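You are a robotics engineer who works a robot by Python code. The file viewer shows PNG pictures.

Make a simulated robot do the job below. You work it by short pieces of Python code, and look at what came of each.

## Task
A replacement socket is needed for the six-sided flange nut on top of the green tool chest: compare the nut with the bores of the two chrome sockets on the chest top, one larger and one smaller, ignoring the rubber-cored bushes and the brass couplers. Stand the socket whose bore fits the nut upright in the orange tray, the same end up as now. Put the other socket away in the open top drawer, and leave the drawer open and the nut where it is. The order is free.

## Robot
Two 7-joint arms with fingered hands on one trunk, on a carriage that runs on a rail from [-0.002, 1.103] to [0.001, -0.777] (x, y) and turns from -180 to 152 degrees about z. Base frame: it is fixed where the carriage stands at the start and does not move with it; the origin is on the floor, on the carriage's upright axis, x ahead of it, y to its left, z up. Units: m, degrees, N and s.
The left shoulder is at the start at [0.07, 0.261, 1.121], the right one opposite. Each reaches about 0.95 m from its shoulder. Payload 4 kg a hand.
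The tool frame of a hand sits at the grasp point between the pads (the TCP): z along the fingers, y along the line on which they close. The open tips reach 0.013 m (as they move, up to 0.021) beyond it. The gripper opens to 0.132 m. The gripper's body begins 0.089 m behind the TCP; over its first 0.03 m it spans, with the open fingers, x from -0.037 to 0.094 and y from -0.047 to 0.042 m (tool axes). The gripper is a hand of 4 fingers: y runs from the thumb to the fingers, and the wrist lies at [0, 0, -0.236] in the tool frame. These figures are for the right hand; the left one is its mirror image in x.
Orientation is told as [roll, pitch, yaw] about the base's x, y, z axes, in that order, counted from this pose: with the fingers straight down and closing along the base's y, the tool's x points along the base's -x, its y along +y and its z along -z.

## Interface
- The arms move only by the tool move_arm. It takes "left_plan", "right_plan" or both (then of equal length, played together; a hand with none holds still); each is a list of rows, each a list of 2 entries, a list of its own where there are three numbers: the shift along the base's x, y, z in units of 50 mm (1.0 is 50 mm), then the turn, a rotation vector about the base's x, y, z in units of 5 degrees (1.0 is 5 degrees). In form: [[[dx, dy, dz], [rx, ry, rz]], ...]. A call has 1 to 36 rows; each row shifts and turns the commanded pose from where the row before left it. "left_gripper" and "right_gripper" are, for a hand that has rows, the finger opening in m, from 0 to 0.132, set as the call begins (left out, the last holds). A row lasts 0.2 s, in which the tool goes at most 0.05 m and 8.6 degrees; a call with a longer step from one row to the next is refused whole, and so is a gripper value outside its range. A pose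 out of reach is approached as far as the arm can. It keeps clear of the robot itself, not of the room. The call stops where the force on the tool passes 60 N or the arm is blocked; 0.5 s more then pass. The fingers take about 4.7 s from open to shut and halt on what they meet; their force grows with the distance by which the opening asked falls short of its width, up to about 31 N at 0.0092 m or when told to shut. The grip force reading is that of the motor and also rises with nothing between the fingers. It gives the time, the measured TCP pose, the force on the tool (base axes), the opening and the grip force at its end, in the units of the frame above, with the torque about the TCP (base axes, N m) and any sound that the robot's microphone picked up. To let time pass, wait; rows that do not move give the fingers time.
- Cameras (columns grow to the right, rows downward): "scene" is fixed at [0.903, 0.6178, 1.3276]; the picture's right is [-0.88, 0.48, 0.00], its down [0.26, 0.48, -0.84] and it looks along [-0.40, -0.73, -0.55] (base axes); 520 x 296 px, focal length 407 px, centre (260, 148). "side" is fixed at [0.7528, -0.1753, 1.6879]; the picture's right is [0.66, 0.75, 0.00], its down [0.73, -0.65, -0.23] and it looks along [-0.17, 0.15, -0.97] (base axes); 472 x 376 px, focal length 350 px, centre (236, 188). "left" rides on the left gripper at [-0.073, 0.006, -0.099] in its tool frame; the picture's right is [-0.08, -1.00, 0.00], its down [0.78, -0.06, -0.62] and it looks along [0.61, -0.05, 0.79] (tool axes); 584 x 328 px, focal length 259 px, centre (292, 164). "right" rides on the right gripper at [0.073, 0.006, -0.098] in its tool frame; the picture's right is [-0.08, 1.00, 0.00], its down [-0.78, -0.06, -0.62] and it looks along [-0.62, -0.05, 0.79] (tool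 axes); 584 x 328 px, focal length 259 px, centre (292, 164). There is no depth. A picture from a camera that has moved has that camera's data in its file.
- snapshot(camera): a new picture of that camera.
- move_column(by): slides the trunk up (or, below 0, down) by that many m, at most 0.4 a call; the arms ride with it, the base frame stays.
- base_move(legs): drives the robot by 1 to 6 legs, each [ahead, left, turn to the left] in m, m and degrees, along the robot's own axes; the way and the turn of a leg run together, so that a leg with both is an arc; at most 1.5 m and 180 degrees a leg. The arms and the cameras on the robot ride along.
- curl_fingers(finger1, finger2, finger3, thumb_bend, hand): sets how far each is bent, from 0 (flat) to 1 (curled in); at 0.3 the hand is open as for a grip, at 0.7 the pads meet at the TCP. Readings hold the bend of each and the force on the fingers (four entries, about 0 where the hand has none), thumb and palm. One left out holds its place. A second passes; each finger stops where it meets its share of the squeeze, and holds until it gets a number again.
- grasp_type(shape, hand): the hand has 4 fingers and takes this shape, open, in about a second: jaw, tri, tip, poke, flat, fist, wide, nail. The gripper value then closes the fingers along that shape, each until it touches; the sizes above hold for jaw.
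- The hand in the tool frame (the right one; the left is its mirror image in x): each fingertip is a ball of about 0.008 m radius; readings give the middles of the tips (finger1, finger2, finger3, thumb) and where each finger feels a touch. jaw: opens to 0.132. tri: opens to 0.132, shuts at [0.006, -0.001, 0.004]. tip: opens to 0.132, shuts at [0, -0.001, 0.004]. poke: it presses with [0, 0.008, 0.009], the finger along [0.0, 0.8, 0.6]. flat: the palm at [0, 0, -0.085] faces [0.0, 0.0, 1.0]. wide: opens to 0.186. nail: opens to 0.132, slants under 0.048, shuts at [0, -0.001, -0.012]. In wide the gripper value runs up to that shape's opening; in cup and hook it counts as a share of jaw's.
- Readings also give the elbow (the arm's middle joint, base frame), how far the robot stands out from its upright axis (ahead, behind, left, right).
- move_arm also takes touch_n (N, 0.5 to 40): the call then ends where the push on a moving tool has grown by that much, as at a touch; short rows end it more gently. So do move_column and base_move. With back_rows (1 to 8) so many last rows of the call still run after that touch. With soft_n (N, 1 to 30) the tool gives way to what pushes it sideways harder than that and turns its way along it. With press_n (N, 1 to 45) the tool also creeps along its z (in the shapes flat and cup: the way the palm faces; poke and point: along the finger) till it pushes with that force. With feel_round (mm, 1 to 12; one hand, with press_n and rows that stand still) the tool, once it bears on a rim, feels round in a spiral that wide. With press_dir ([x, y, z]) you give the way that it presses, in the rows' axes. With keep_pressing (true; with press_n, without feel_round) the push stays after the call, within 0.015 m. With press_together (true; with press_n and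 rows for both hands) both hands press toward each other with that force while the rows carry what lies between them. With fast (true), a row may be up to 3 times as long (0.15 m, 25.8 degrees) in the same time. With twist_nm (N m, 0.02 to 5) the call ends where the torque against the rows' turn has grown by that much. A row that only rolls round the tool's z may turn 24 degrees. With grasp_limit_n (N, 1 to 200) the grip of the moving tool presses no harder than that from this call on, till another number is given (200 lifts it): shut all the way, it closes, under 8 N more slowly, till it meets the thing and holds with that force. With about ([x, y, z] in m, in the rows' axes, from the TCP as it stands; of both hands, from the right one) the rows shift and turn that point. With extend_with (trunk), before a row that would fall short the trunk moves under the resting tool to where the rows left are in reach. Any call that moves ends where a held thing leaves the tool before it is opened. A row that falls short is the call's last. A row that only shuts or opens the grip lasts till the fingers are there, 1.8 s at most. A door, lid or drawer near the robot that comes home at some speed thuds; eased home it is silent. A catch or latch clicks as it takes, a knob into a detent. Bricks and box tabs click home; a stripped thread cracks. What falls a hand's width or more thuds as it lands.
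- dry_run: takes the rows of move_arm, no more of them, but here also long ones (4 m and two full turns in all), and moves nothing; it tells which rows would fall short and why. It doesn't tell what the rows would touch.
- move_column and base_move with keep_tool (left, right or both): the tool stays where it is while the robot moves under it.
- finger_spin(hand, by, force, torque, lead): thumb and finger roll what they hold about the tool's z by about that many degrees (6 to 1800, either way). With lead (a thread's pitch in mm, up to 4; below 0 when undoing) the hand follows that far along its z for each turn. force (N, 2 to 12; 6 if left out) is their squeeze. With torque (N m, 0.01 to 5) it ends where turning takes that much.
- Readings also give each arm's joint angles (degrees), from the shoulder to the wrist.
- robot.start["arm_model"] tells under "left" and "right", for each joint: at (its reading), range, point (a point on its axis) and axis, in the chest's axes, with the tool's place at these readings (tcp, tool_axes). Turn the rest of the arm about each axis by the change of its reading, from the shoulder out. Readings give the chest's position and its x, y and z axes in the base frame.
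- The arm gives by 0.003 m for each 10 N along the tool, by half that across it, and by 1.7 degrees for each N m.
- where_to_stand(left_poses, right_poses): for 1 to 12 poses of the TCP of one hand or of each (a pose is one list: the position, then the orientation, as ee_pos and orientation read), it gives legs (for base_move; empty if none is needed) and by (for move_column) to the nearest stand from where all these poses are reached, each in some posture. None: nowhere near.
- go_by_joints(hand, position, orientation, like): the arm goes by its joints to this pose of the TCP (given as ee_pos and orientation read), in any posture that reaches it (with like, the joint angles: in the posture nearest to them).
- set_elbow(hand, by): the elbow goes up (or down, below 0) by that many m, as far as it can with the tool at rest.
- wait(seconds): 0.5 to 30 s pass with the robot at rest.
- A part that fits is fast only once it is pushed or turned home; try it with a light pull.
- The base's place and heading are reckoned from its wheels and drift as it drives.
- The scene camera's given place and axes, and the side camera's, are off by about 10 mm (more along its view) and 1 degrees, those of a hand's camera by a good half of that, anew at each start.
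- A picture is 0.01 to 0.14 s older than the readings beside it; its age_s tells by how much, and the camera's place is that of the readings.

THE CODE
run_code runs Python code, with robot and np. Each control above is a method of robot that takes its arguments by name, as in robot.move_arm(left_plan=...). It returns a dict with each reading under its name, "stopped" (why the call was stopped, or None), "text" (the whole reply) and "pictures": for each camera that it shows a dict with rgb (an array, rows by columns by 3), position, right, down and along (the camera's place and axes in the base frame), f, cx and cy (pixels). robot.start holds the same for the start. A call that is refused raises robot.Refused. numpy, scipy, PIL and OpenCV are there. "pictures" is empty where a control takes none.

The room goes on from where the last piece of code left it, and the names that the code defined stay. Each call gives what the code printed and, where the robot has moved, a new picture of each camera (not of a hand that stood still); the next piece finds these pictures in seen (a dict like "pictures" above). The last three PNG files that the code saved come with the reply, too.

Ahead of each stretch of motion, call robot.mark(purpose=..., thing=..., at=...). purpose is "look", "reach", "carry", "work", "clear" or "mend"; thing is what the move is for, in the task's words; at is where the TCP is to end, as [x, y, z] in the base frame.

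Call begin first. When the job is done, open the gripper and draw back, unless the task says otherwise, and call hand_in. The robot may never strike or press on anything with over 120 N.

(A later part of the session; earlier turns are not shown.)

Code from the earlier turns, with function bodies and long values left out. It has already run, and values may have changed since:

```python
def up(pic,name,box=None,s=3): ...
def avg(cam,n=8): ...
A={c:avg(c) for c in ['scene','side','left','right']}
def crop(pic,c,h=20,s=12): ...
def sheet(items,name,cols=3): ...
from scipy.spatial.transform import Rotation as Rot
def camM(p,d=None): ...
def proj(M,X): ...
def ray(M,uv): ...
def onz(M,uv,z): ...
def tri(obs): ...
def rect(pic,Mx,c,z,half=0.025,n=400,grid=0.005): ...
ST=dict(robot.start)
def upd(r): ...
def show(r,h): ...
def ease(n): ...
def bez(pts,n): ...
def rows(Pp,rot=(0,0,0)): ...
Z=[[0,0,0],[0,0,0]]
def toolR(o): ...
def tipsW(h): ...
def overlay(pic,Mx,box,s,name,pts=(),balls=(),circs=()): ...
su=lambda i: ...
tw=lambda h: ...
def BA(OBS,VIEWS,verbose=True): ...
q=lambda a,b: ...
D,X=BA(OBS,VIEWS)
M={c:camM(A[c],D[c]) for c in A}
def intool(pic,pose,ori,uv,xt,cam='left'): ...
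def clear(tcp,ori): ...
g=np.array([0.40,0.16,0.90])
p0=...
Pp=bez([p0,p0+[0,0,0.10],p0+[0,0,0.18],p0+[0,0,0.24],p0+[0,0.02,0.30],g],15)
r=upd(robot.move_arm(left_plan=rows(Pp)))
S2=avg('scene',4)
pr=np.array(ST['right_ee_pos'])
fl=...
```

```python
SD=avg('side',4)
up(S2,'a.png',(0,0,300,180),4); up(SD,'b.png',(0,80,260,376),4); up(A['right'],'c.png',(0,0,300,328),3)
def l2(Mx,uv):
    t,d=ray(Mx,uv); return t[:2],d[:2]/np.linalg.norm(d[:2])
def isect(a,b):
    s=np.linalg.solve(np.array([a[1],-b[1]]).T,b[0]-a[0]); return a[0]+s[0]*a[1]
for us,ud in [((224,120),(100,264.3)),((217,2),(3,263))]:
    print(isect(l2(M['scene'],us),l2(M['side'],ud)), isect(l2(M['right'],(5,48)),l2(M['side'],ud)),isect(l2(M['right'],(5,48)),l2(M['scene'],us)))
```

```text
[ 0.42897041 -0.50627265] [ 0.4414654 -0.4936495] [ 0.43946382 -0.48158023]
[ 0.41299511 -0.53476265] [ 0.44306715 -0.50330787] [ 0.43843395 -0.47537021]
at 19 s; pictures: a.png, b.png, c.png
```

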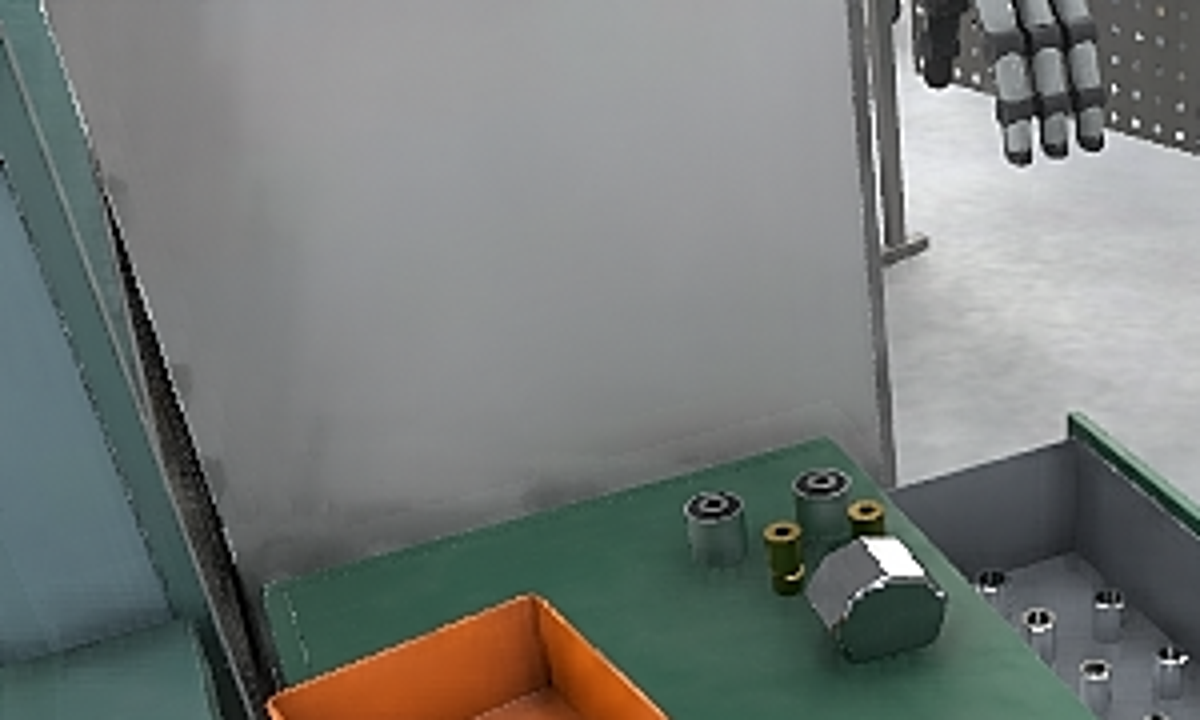

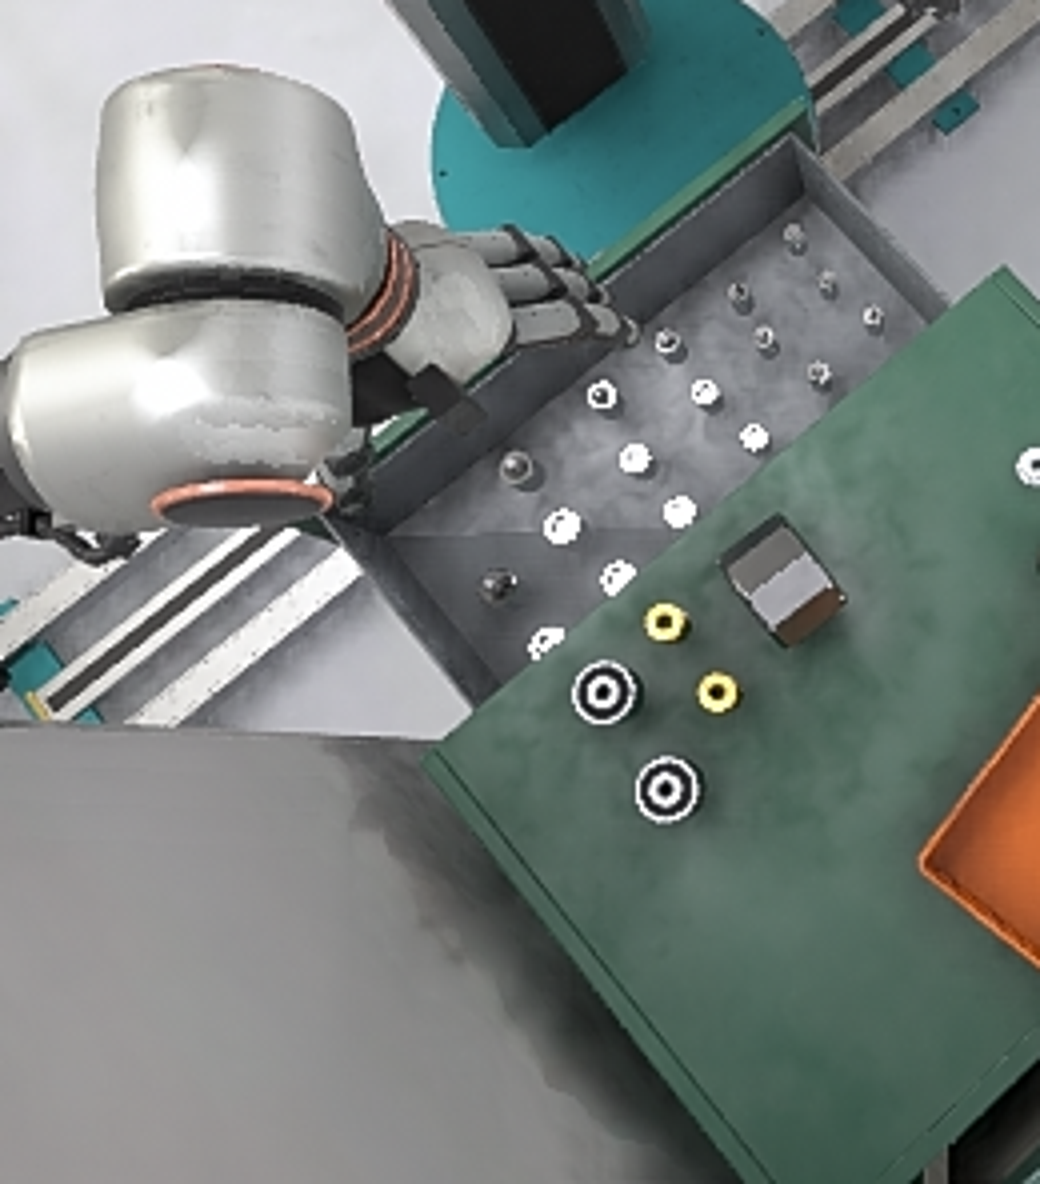

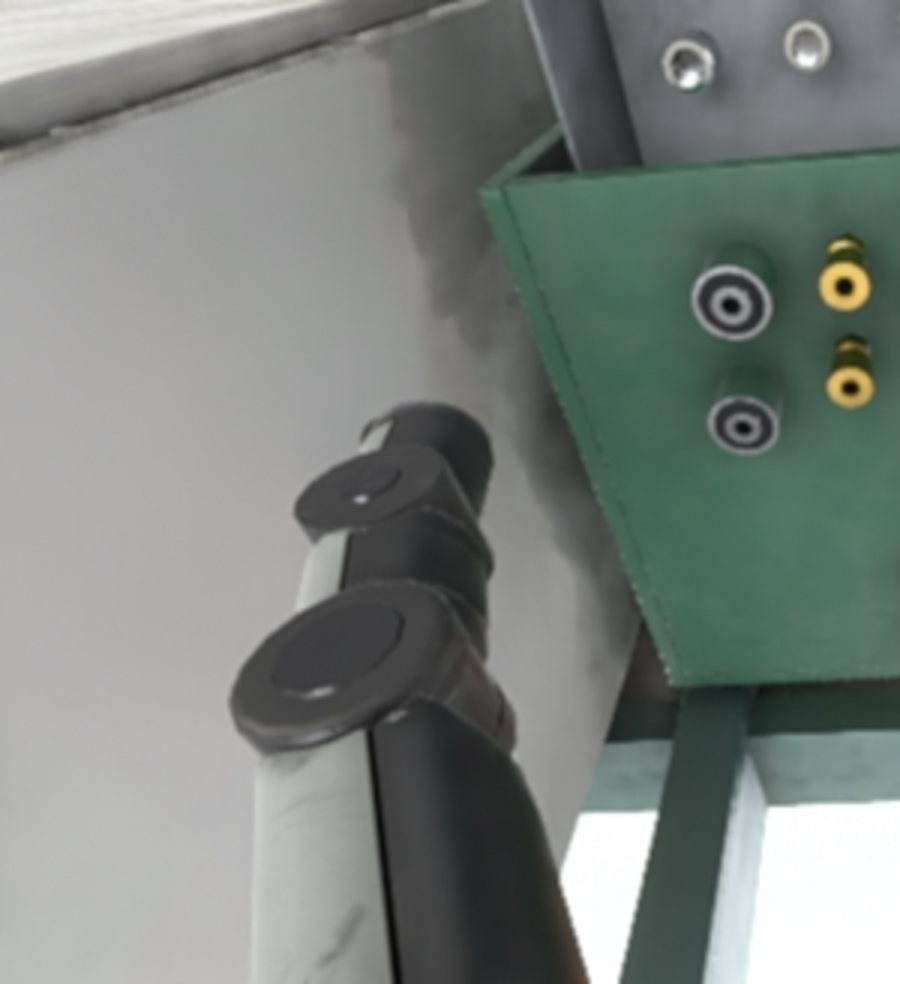

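```python
def plane(Mx,a,b):
    t,d1=ray(Mx,a);_,d2=ray(Mx,b);n=np.cross(d1,d2);n/=np.linalg.norm(n);return n,n@t
n,c=plane(M['side'],(70+1200/4,100+648/4),(70+760/4,100+1100/4))
for uv in [(47,155),(57,180),(92,290)]:
    t,d=ray(M['scene'],uv); print(t+d*(c-n@t)/(n@d))
up(S2,'a.png',(0,0,260,296),4); up(SD,'b.png',(200,100,472,376),4)
```

```text
[ 0.96824525 -0.31514544  0.78259879]
[ 0.95594211 -0.14473538  0.82054794]
[0.94135031 0.19128544 0.85272845]
at 19 s; pictures: a.png, b.png
```

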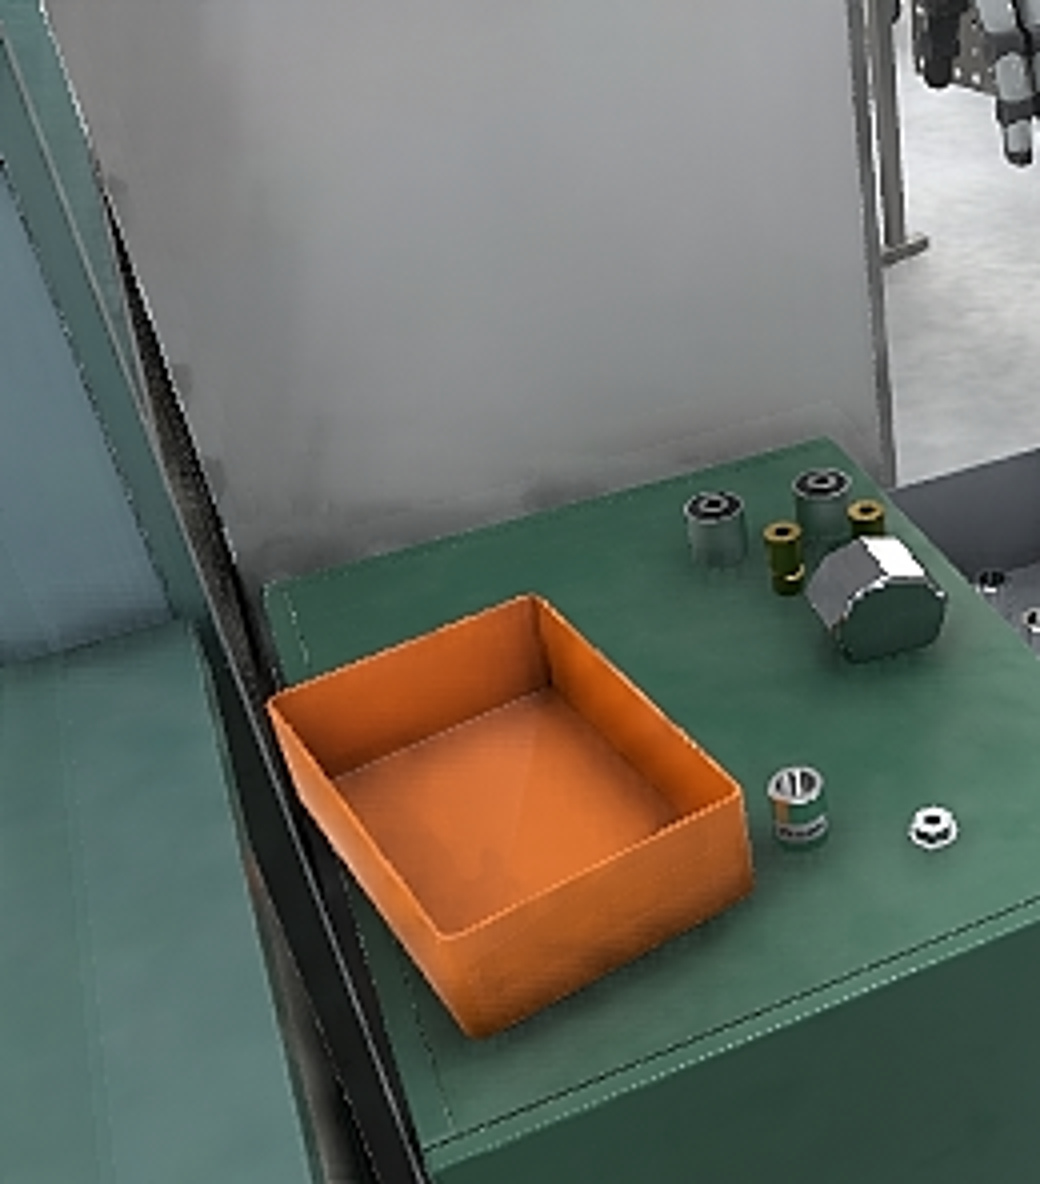

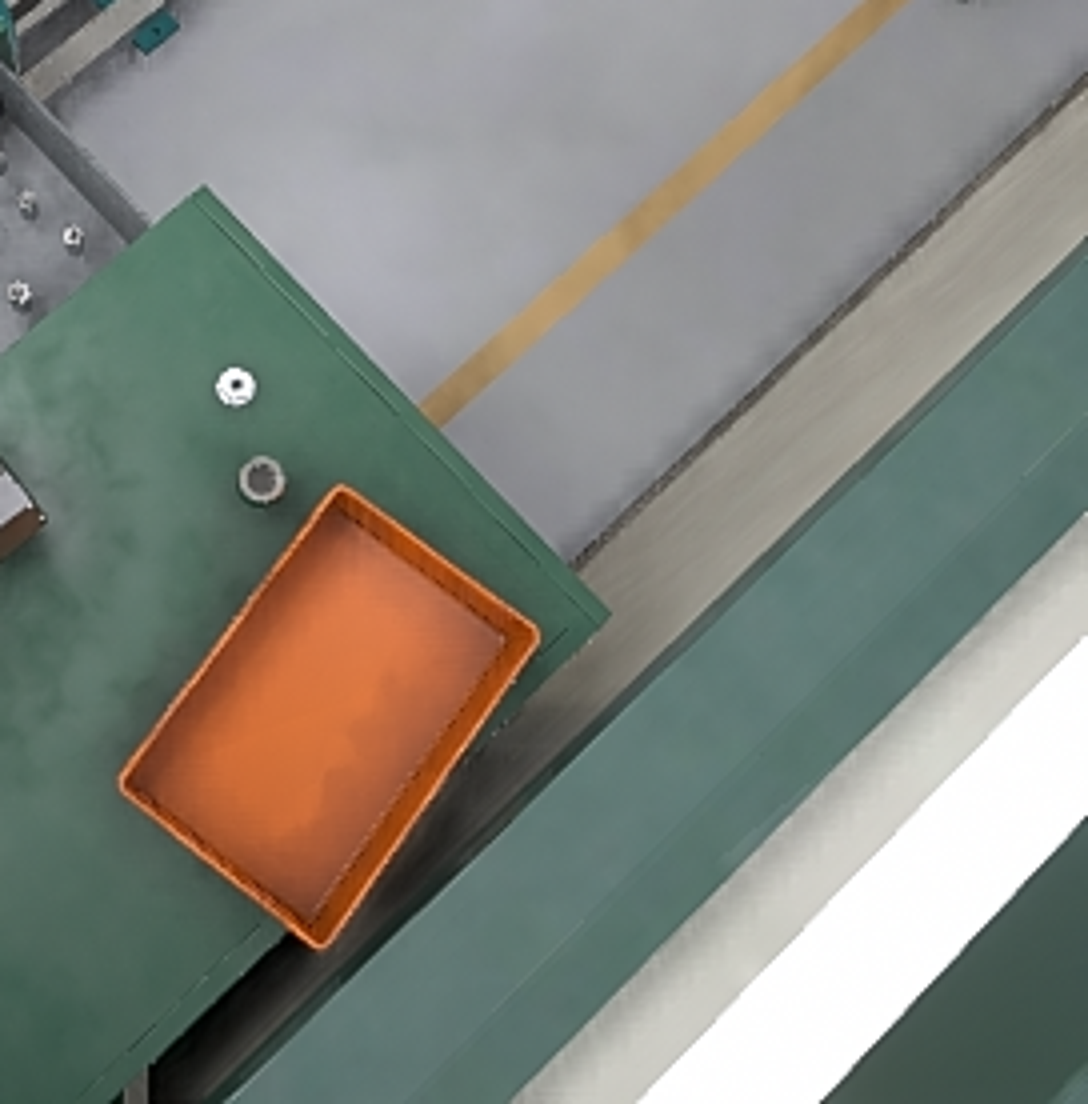

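```python
robot.mark(purpose='reach',thing='larger chrome socket',at=[0.702,-0.028,0.747])
r=upd(robot.base_move(legs=[[0,0.13,0],[0,0,30]])); print(r['text'])
```

```text
clock: 22.0
left_ee_pos: [0.2703, 0.4677, 0.899]
left_orientation: [2.9, 0.0, 29.4]
left_contact_force: [0.2, 1.1, 0.1]
left_torque: [-0.01, -0.02, -0.02]
left_grip_width: 0.0336
left_gripper_force: 0.1
left_shape: jaw
left_bend: [0.6, 0.6, 0.6, 0.6]
left_finger forces: [0.0, 0.0, 0.0, 0.1, 0.0, 0.0]
left_fingertips: [[-0.0228, 0.0246, 0.0049], [0.0003, 0.0236, 0.0048], [0.0234, 0.0242, 0.0048], [-0.0009, -0.0257, 0.0026]]
left_joint angles: [93.1, 40.8, -90.6, 119.9, -87.7, 92.8, -10.9]
left_elbow: [0.0899, 0.7305, 1.1347]
right_ee_pos: [0.5203, 0.1573, 1.0331]
right_orientation: [-0.1, 0.0, 29.3]
right_contact_force: [0.3, -0.1, -0.4]
right_torque: [-0.02, -0.02, -0.02]
right_grip_width: 0.1319
right_gripper_force: 0.0
right_shape: jaw
right_bend: [0.3, 0.3, 0.3, 0.3]
right_finger forces: [0.0, 0.2, 0.0, 0.0, 0.1, 0.1]
right_fingertips: [[0.0224, 0.0737, 0.0053], [-0.0001, 0.0746, 0.0049], [-0.0228, 0.0739, 0.0061], [-0.0003, -0.0749, 0.0036]]
right_joint angles: [111.7, 49.3, -94.3, 105.6, -73.1, 98.0, 147.0]
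right_elbow: [0.5348, -0.1719, 1.2155]
trunk travel left (down, up): [-0.595, 0.345]
robot x, y, heading: [0.0005, 0.1311, 29.4]
stands out: [0.684, 0.652, 1.092, 1.034]
chest position: [-0.0007, 0.1309, 1.118]
chest axes: [[0.8716, 0.4902, -0.0002], [-0.4902, 0.8716, -0.001], [-0.0003, 0.001, 1.0]]
at 22 s; pictures: scene, right, left, side
```

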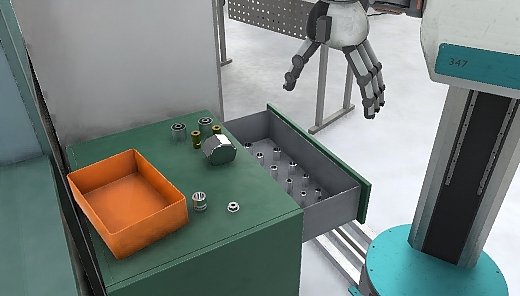

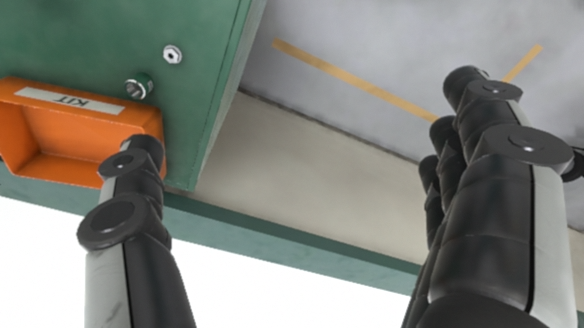

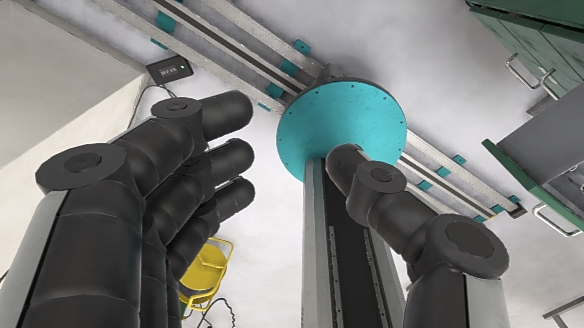

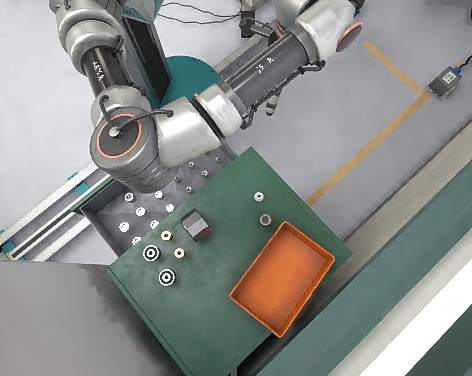

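```python
R1=avg('right',4); MR1=camM(R1,D['right']); S3=avg('scene',4)
overlay(R1,MR1,(0,0,260,220),5,'a.png',pts=[X[k] for k in ['L','N','t1','t2','t3','t4']],balls=[(p,.008) for p in tipsW('right')])
overlay(S3,M['scene'],(270,20,400,130),8,'b.png',balls=[(p,.008) for p in tipsW('right')])
W=[np.array(w) for w in ([0.702,-0.029,0.82],[0.702,-0.029,0.746],[0.702,-0.029,0.85],[0.835,-0.099,0.85],[0.835,-0.099,0.745])]
plan=[];p=np.array(ST['right_ee_pos'])
for i,w in enumerate(W):
    plan.append([((w-p)/.05).tolist(),[0,0,(11-29.3)/5 if i==0 else 0]]);p=w
print(robot.dry_run(right_plan=plan)['text'])
```

```text
every row is in reach
right fingertips at the last pose, as now bent (base frame): [[0.799, -0.031, 0.74], [0.821, -0.027, 0.74], [0.844, -0.022, 0.74], [0.85, -0.173, 0.741]]
at 22 s; pictures: scene, side, a.png, b.png
```

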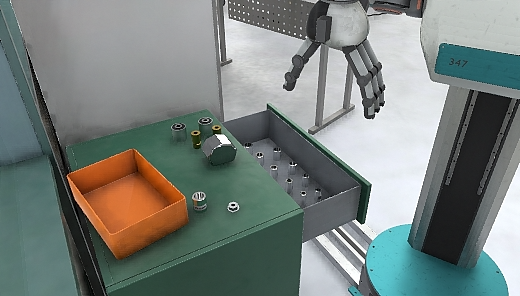

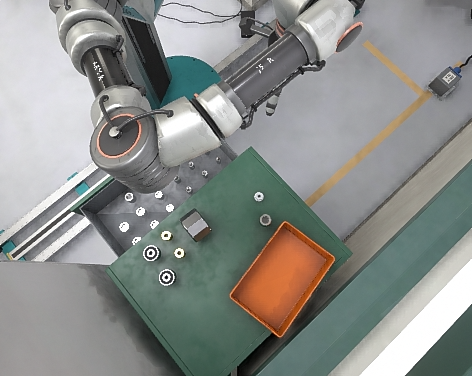

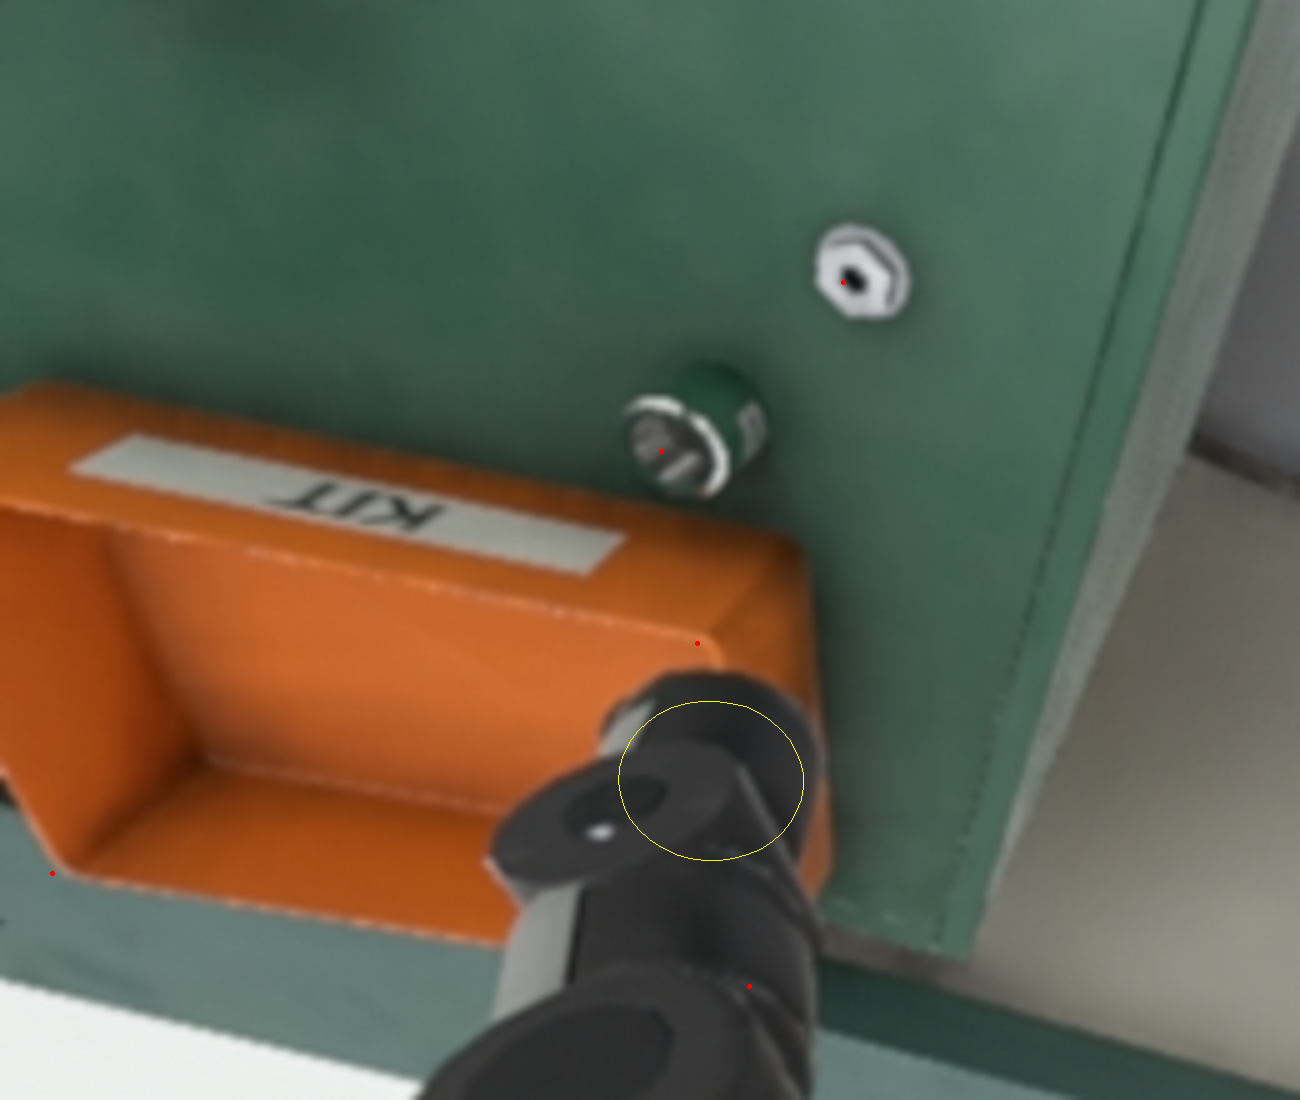

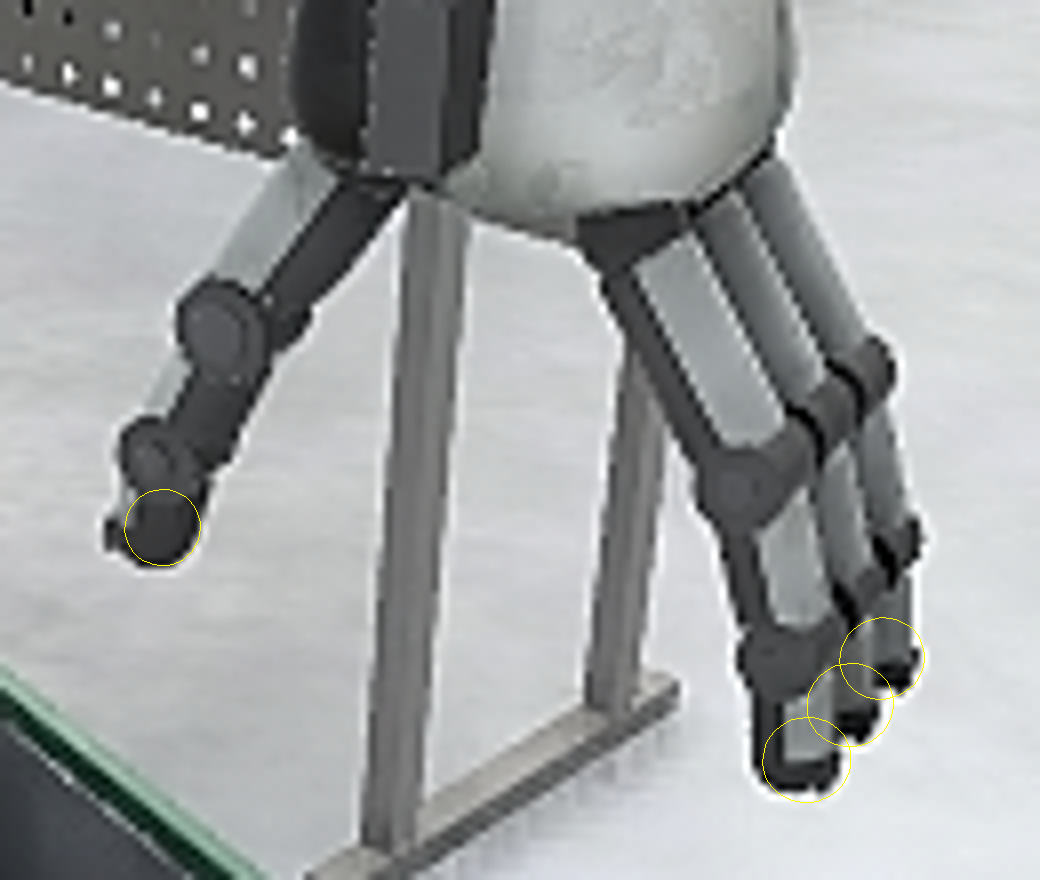

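```python
print(onz(MR1,(673/5,448/5),0.755),onz(MR1,(853/5,280/5),0.7295))
p0=np.array(ST['right_ee_pos']); g=np.array([0.700,-0.025,0.81])
r=upd(robot.move_arm(right_plan=rows(bez([p0,g+[0,0,0.12],g],15),(0,0,-9.3)),right_gripper=0.056)); show(r,'right')
R2=avg('right',6); MR2=camM(R2,D['right']); S4=avg('scene',4)
overlay(R2,MR2,(160,0,460,230),4,'a.png',pts=[X[k] for k in ['L','N','t1','t2','t3','t4']],balls=[(p,.008) for p in tipsW('right')],circs=[(X['L'],.0147),([*X['L'][:2],.7187],.0147)])
overlay(S4,M['scene'],(150,120,260,230),9,'b.png',balls=[(p,.008) for p in tipsW('right')])
```

```text
[ 0.69967261 -0.02587954  0.755     ] [0.63742073 0.00909851 0.7295    ]
stopped None
clock 25.2
right_ee_pos [0.7016, -0.0246, 0.8085]
right_orientation [0.1, -0.1, 20.1]
right_contact_force [0.4, 0.4, 0.0]
right_grip_width 0.0562
right_gripper_force 0.1
right_finger forces [0.1, 0.1, 0.1, 0.0, 0.1, 0.0]
right_fingertips [[0.0223, 0.0354, 0.0051], [0.0007, 0.0354, 0.0056], [-0.0233, 0.0358, 0.0045], [-0.0003, -0.0377, 0.003]]
right_joint angles [90.8, 68.8, -103.2, 84.5, -88.5, 77.8, 114.7]
right_elbow [0.4979, -0.2779, 1.1151]
chest position [0.0009, 0.1289, 1.1183]
at 25 s; pictures: scene, right, side, a.png, b.png
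```

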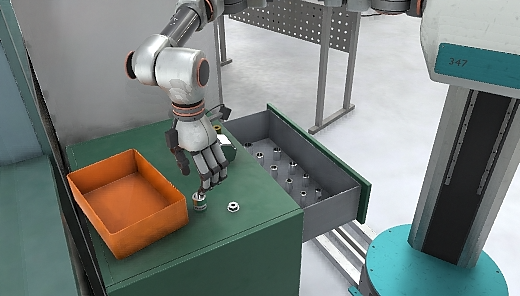

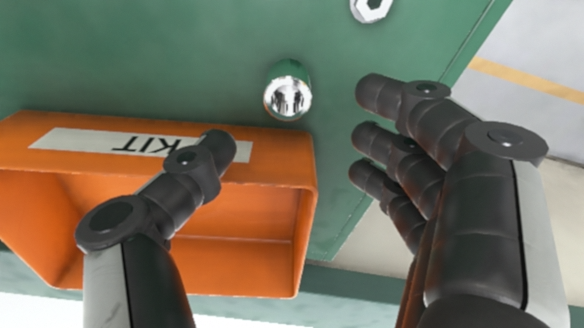

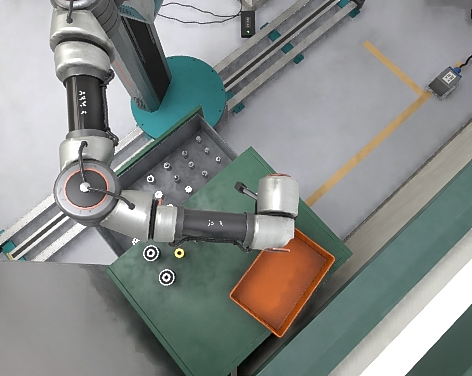

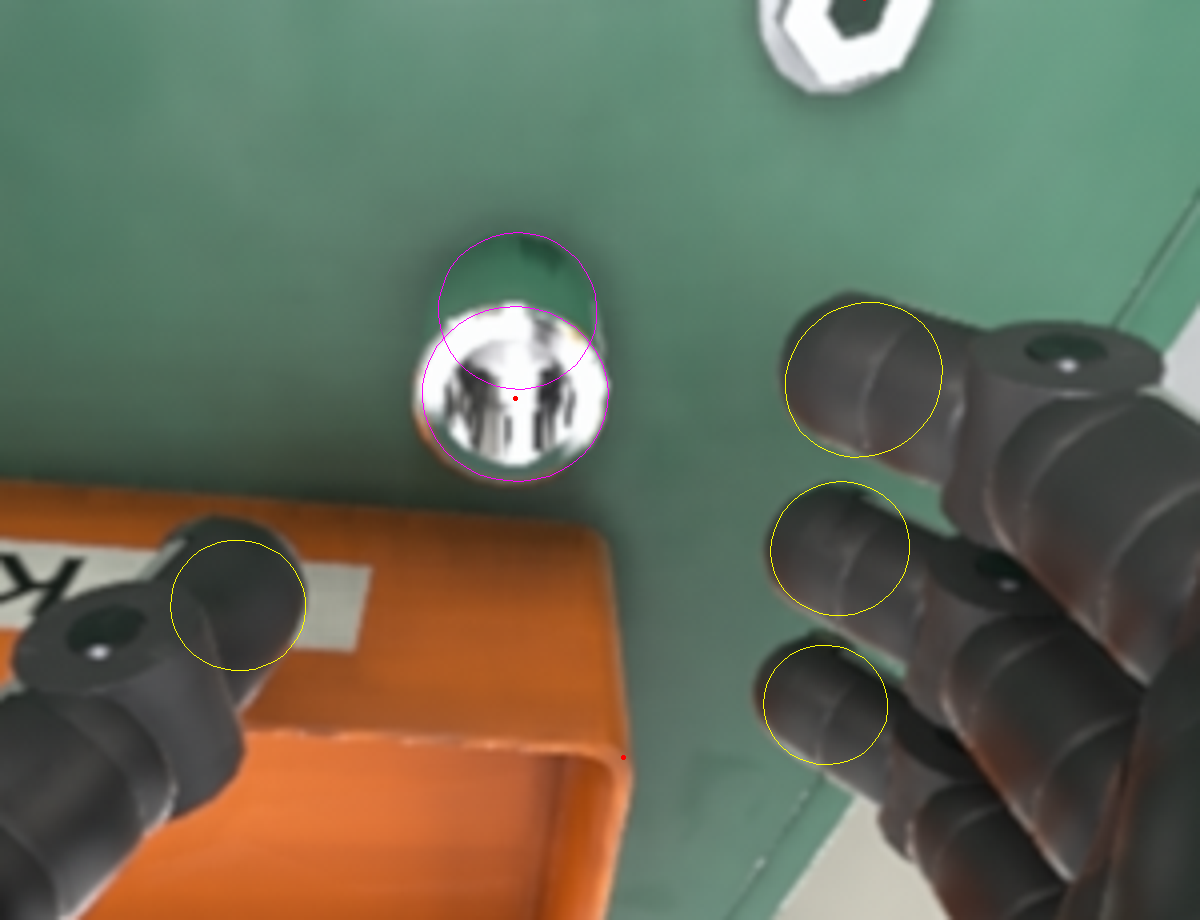

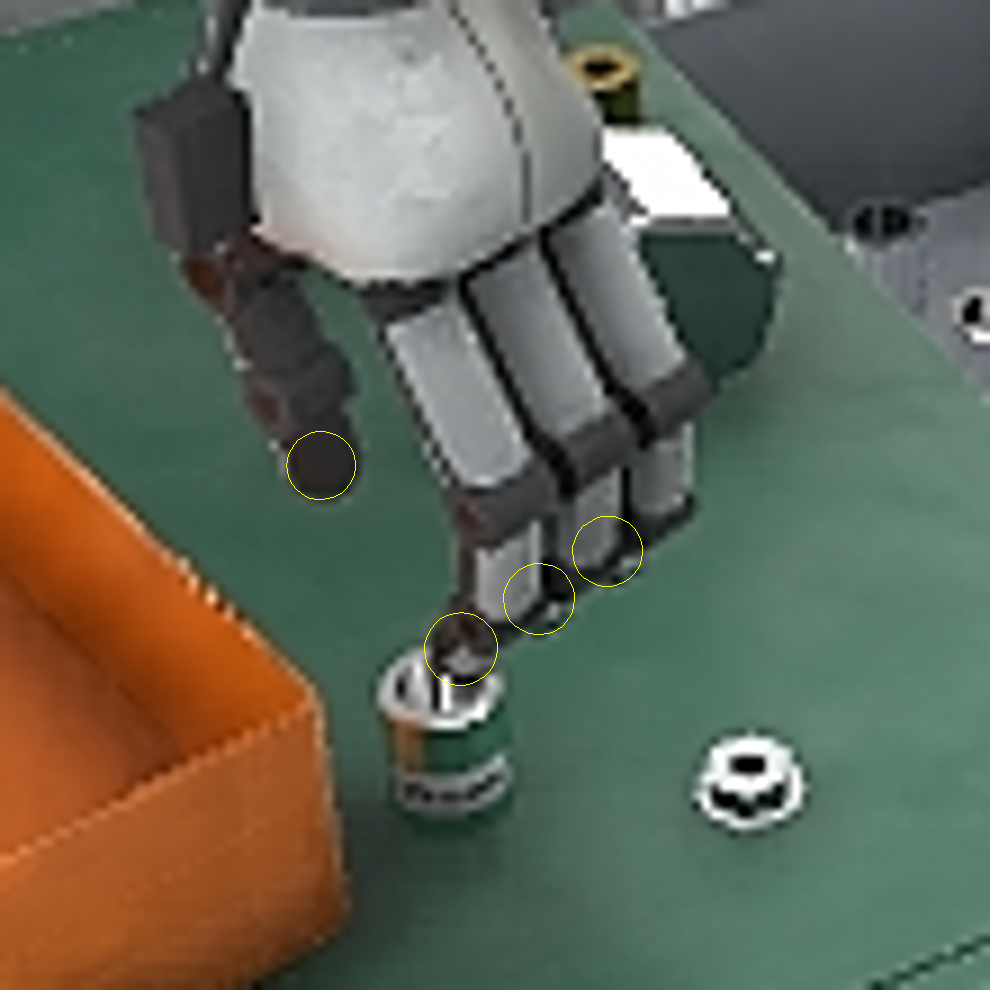

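```python
sheet([rect(R2,MR2,onz(MR2,(160+512/4,398/4),0.755),0.755),rect(R2,MR2,onz(MR2,(160+858/4,8/4),0.7295),0.7295)],'b.png',2)
p0=np.array(ST['right_ee_pos']); g=np.array([0.7028,-0.0295,0.746])
r=upd(robot.move_arm(right_plan=rows(bez([p0,g+[0,0,0.04],g],6)),right_gripper=0.046)); show(r,'right')
R3=avg('right',4); MR3=camM(R3,D['right'])
overlay(R3,MR3,(160,40,420,250),5,'a.png',pts=[X['L']],balls=[(p,0.008) for p in tipsW('right')],circs=[(X['L'],0.015),([*X['L'][:2],0.741],0.015),([*X['L'][:2],0.7187],0.015)])
```

```text
stopped None
clock 26.9
right_ee_pos [0.702, -0.0294, 0.7463]
right_orientation [0.1, -0.1, 20.1]
right_contact_force [0.2, 1.5, -0.8]
right_grip_width 0.0463
right_gripper_force 0.0
right_finger forces [0.1, 0.0, 0.1, 0.0, 0.1, 0.0]
right_fingertips [[0.0232, 0.0304, 0.0053], [0.0002, 0.031, 0.0049], [-0.0235, 0.031, 0.0055], [-0.0004, -0.0323, 0.0034]]
right_joint angles [84.1, 67.3, -104.1, 81.5, -89.4, 70.3, 113.5]
right_elbow [0.5025, -0.2673, 1.0944]
chest position [0.001, 0.1289, 1.1183]
at 27 s; pictures: scene, right, side, b.png, a.png
```

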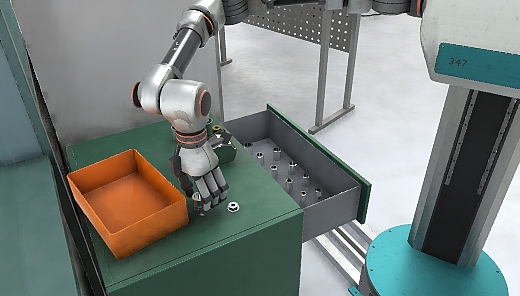

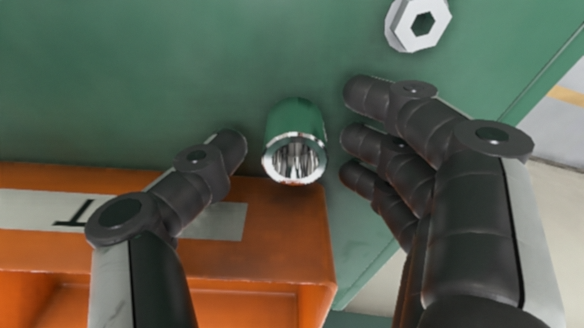

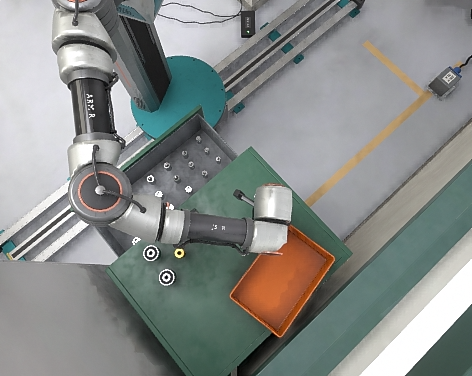

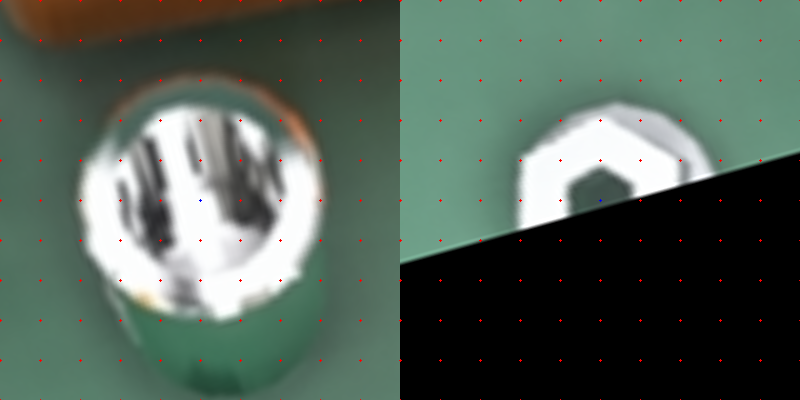

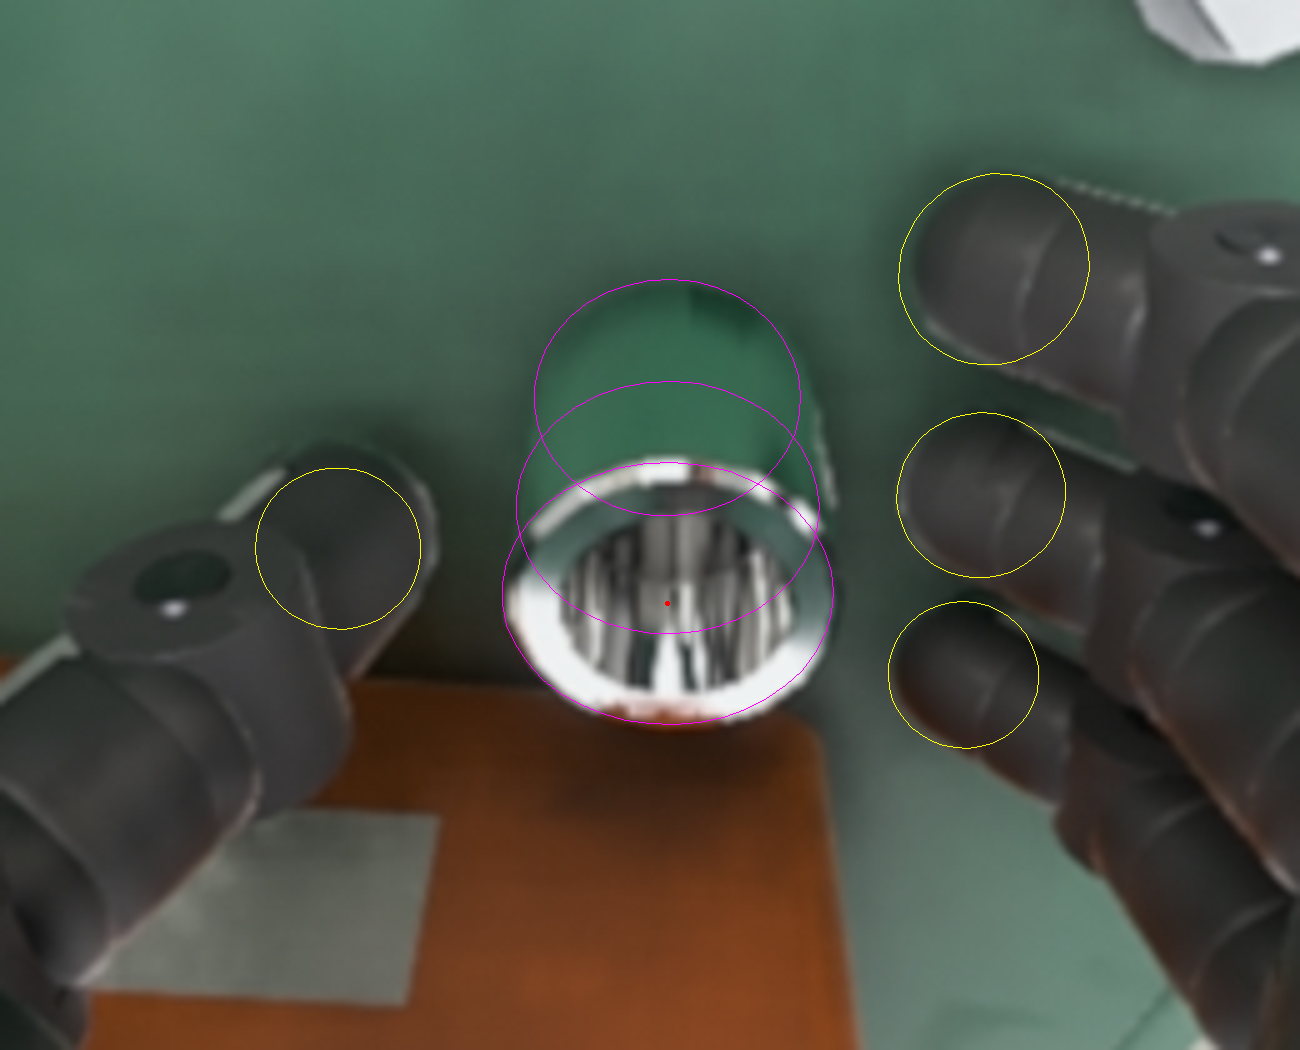

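```python
r=upd(robot.move_arm(right_plan=[Z],right_gripper=0.0,grasp_limit_n=12)); show(r,'right'); print(r.get('right_touch'))
R4=avg('right',4); MR4=camM(R4,D['right']); GP=np.array(ST['right_ee_pos'])
overlay(R4,MR4,(160,40,420,250),5,'a.png',pts=[X['L']],balls=[(p,0.008) for p in tipsW('right')],circs=[(X['L'],0.015),([*X['L'][:2],0.7187],0.015)])
```

```text
stopped None
clock 29.8
right_ee_pos [0.702, -0.0296, 0.7464]
right_orientation [0.1, -0.1, 20.1]
right_contact_force [0.6, -0.1, 1.1]
right_grip_width 0.0156
right_gripper_force 9.3
right_finger forces [0.0, 3.8, 1.0, 0.0, 4.7, 0.0]
right_fingertips [[0.0229, 0.005, 0.0039], [0.0007, 0.0226, 0.0048], [-0.0226, 0.0045, 0.0036], [-0.0001, -0.0203, 0.0032]]
right_joint angles [84.1, 67.3, -104.1, 81.6, -89.4, 70.3, 113.5]
right_elbow [0.5025, -0.2673, 1.0944]
chest position [0.0011, 0.1289, 1.1183]
[None, [0.0005, 0.017, 0.0046], [-0.0161, 0.0034, 0.0037], [-0.0001, -0.0121, 0.003]]
at 30 s; pictures: scene, right, side, a.png
```

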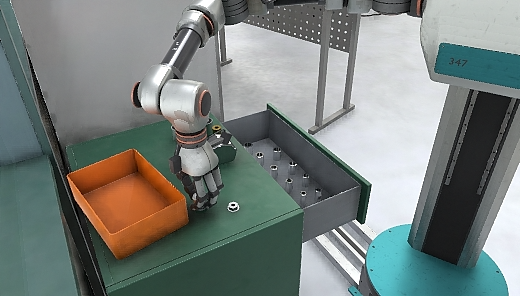

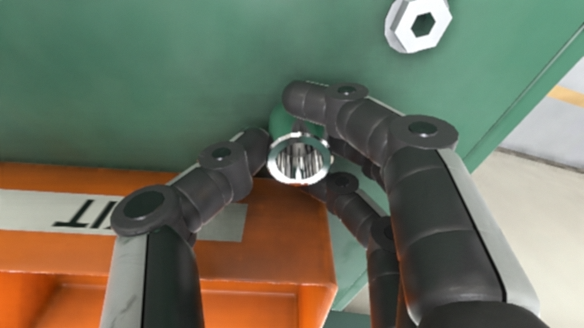

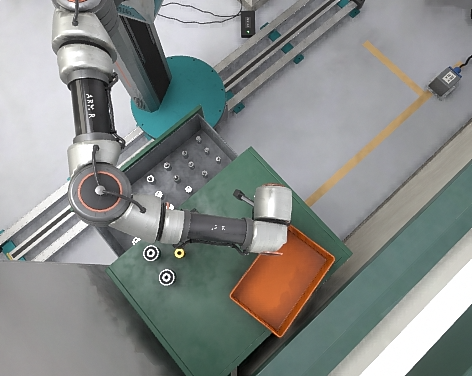

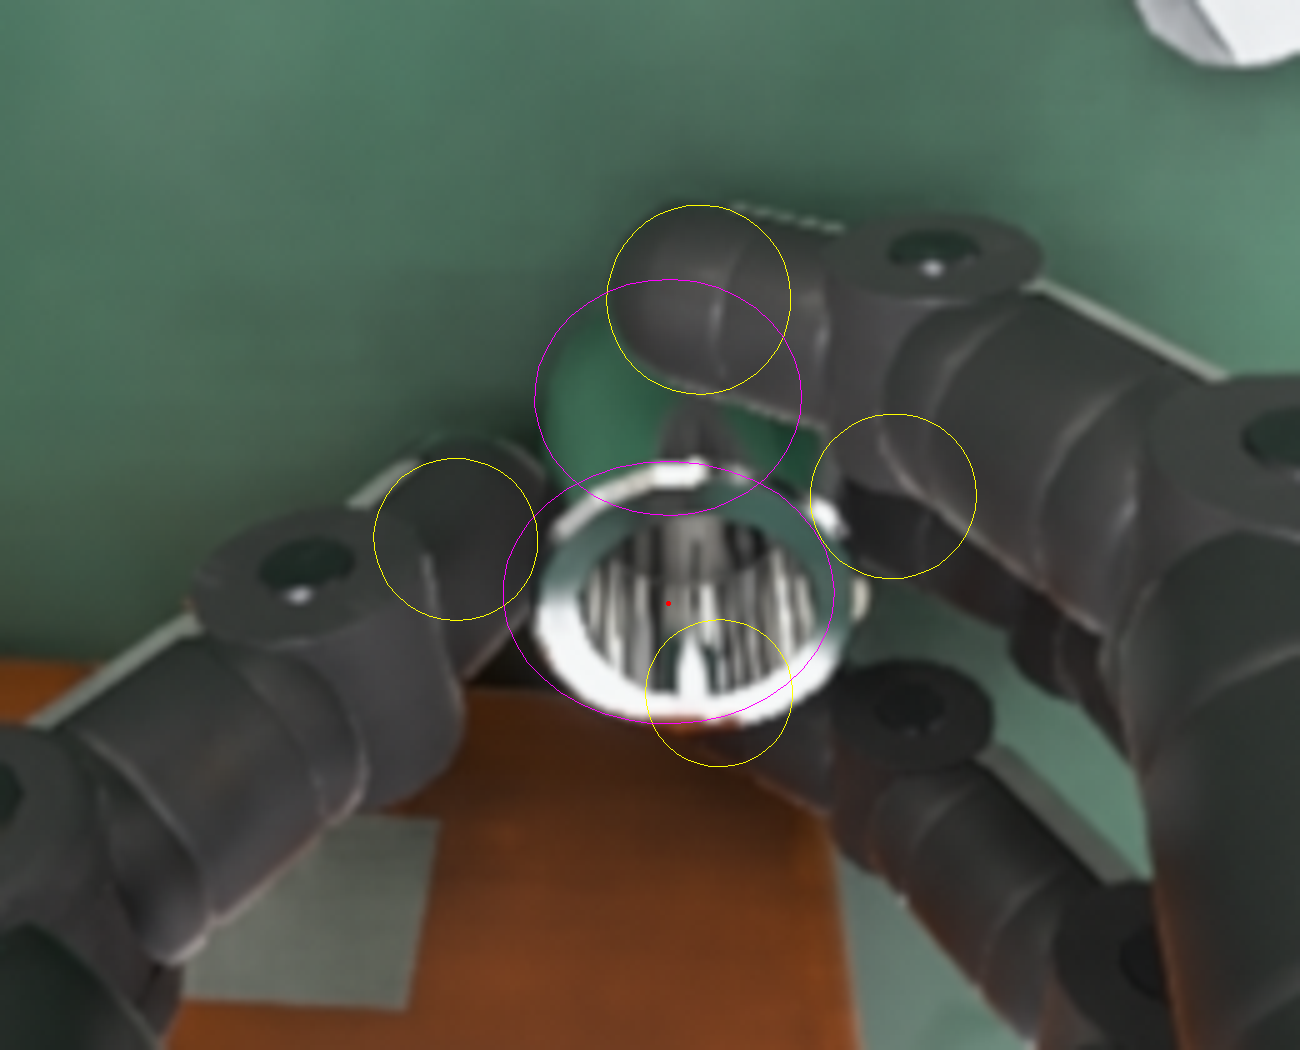

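```python
p0=np.array(ST['right_ee_pos']); g=np.array([0.836,-0.098,0.762])
Pp=bez([p0,p0+[0,0,0.08],p0+[0,0,0.125],p0+[0,0,0.14],[*g[:2],0.885],[*g[:2],0.85],g],15)
nn=np.array([0.981,0.194]); dn=(Pp[:,:2]-X['t2'][:2])@nn
print(np.round(np.c_[dn,Pp[:,2]],3))
assert all(z>0.835 for d,z in zip(dn,Pp[:,2]) if abs(d)<0.025) and all(z>0.812 for d,z in zip(dn,Pp[:,2]) if abs(d)<0.04)
robot.mark(purpose='carry',thing='larger chrome socket, into the orange tray',at=[0.836,-0.098,0.75])
r=upd(robot.move_arm(right_plan=rows(Pp))); show(r,'right'); print(r.get('right_touch'))
R5=avg('right',4); MR5=camM(R5,D['right']); c=X['L']+np.array(ST['right_ee_pos'])-GP
overlay(R5,MR5,(160,40,420,250),5,'a.png',pts=[c],balls=[(p,0.008) for p in tipsW('right')],circs=[(c,0.015),(c-[0,0,.0363],0.015)])
S5=avg('scene',4); up(S5,'b.png',(60,120,200,260),7)
```

```text
[[-0.044  0.746]
 [-0.044  0.75 ]
 [-0.044  0.76 ]
 [-0.044  0.777]
 [-0.043  0.8  ]
 [-0.041  0.827]
 [-0.03   0.854]
 [-0.007  0.869]
 [ 0.019  0.869]
 [ 0.044  0.859]
 [ 0.062  0.84 ]
 [ 0.071  0.815]
 [ 0.074  0.793]
 [ 0.075  0.776]
 [ 0.075  0.766]
 [ 0.075  0.762]]
stopped None
clock 33.3
right_ee_pos [0.8351, -0.0999, 0.7622]
right_orientation [0.1, -0.1, 20.1]
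right_contact_force [0.0, 0.3, -0.9]
right_grip_width 0.0117
right_gripper_force 12.2
right_finger forces [0.0, 8.0, 2.1, 0.0, 8.6, 0.1]
right_fingertips [[0.0222, -0.0003, 0.0031], [-0.0002, 0.0241, 0.0059], [-0.0236, 0.0037, 0.0042], [0.0001, -0.0181, 0.0027]]
right_joint angles [82.5, 56.3, -102.5, 41.6, -78.5, 74.5, 83.3]
right_elbow [0.5335, -0.2061, 1.077]
chest position [0.0005, 0.1295, 1.1175]
[None, [-0.0004, 0.0185, 0.0054], [-0.0174, 0.003, 0.0041], [-0.0006, -0.0113, 0.0041]]
at 33 s; pictures: scene, right, side, a.png, b.png
```

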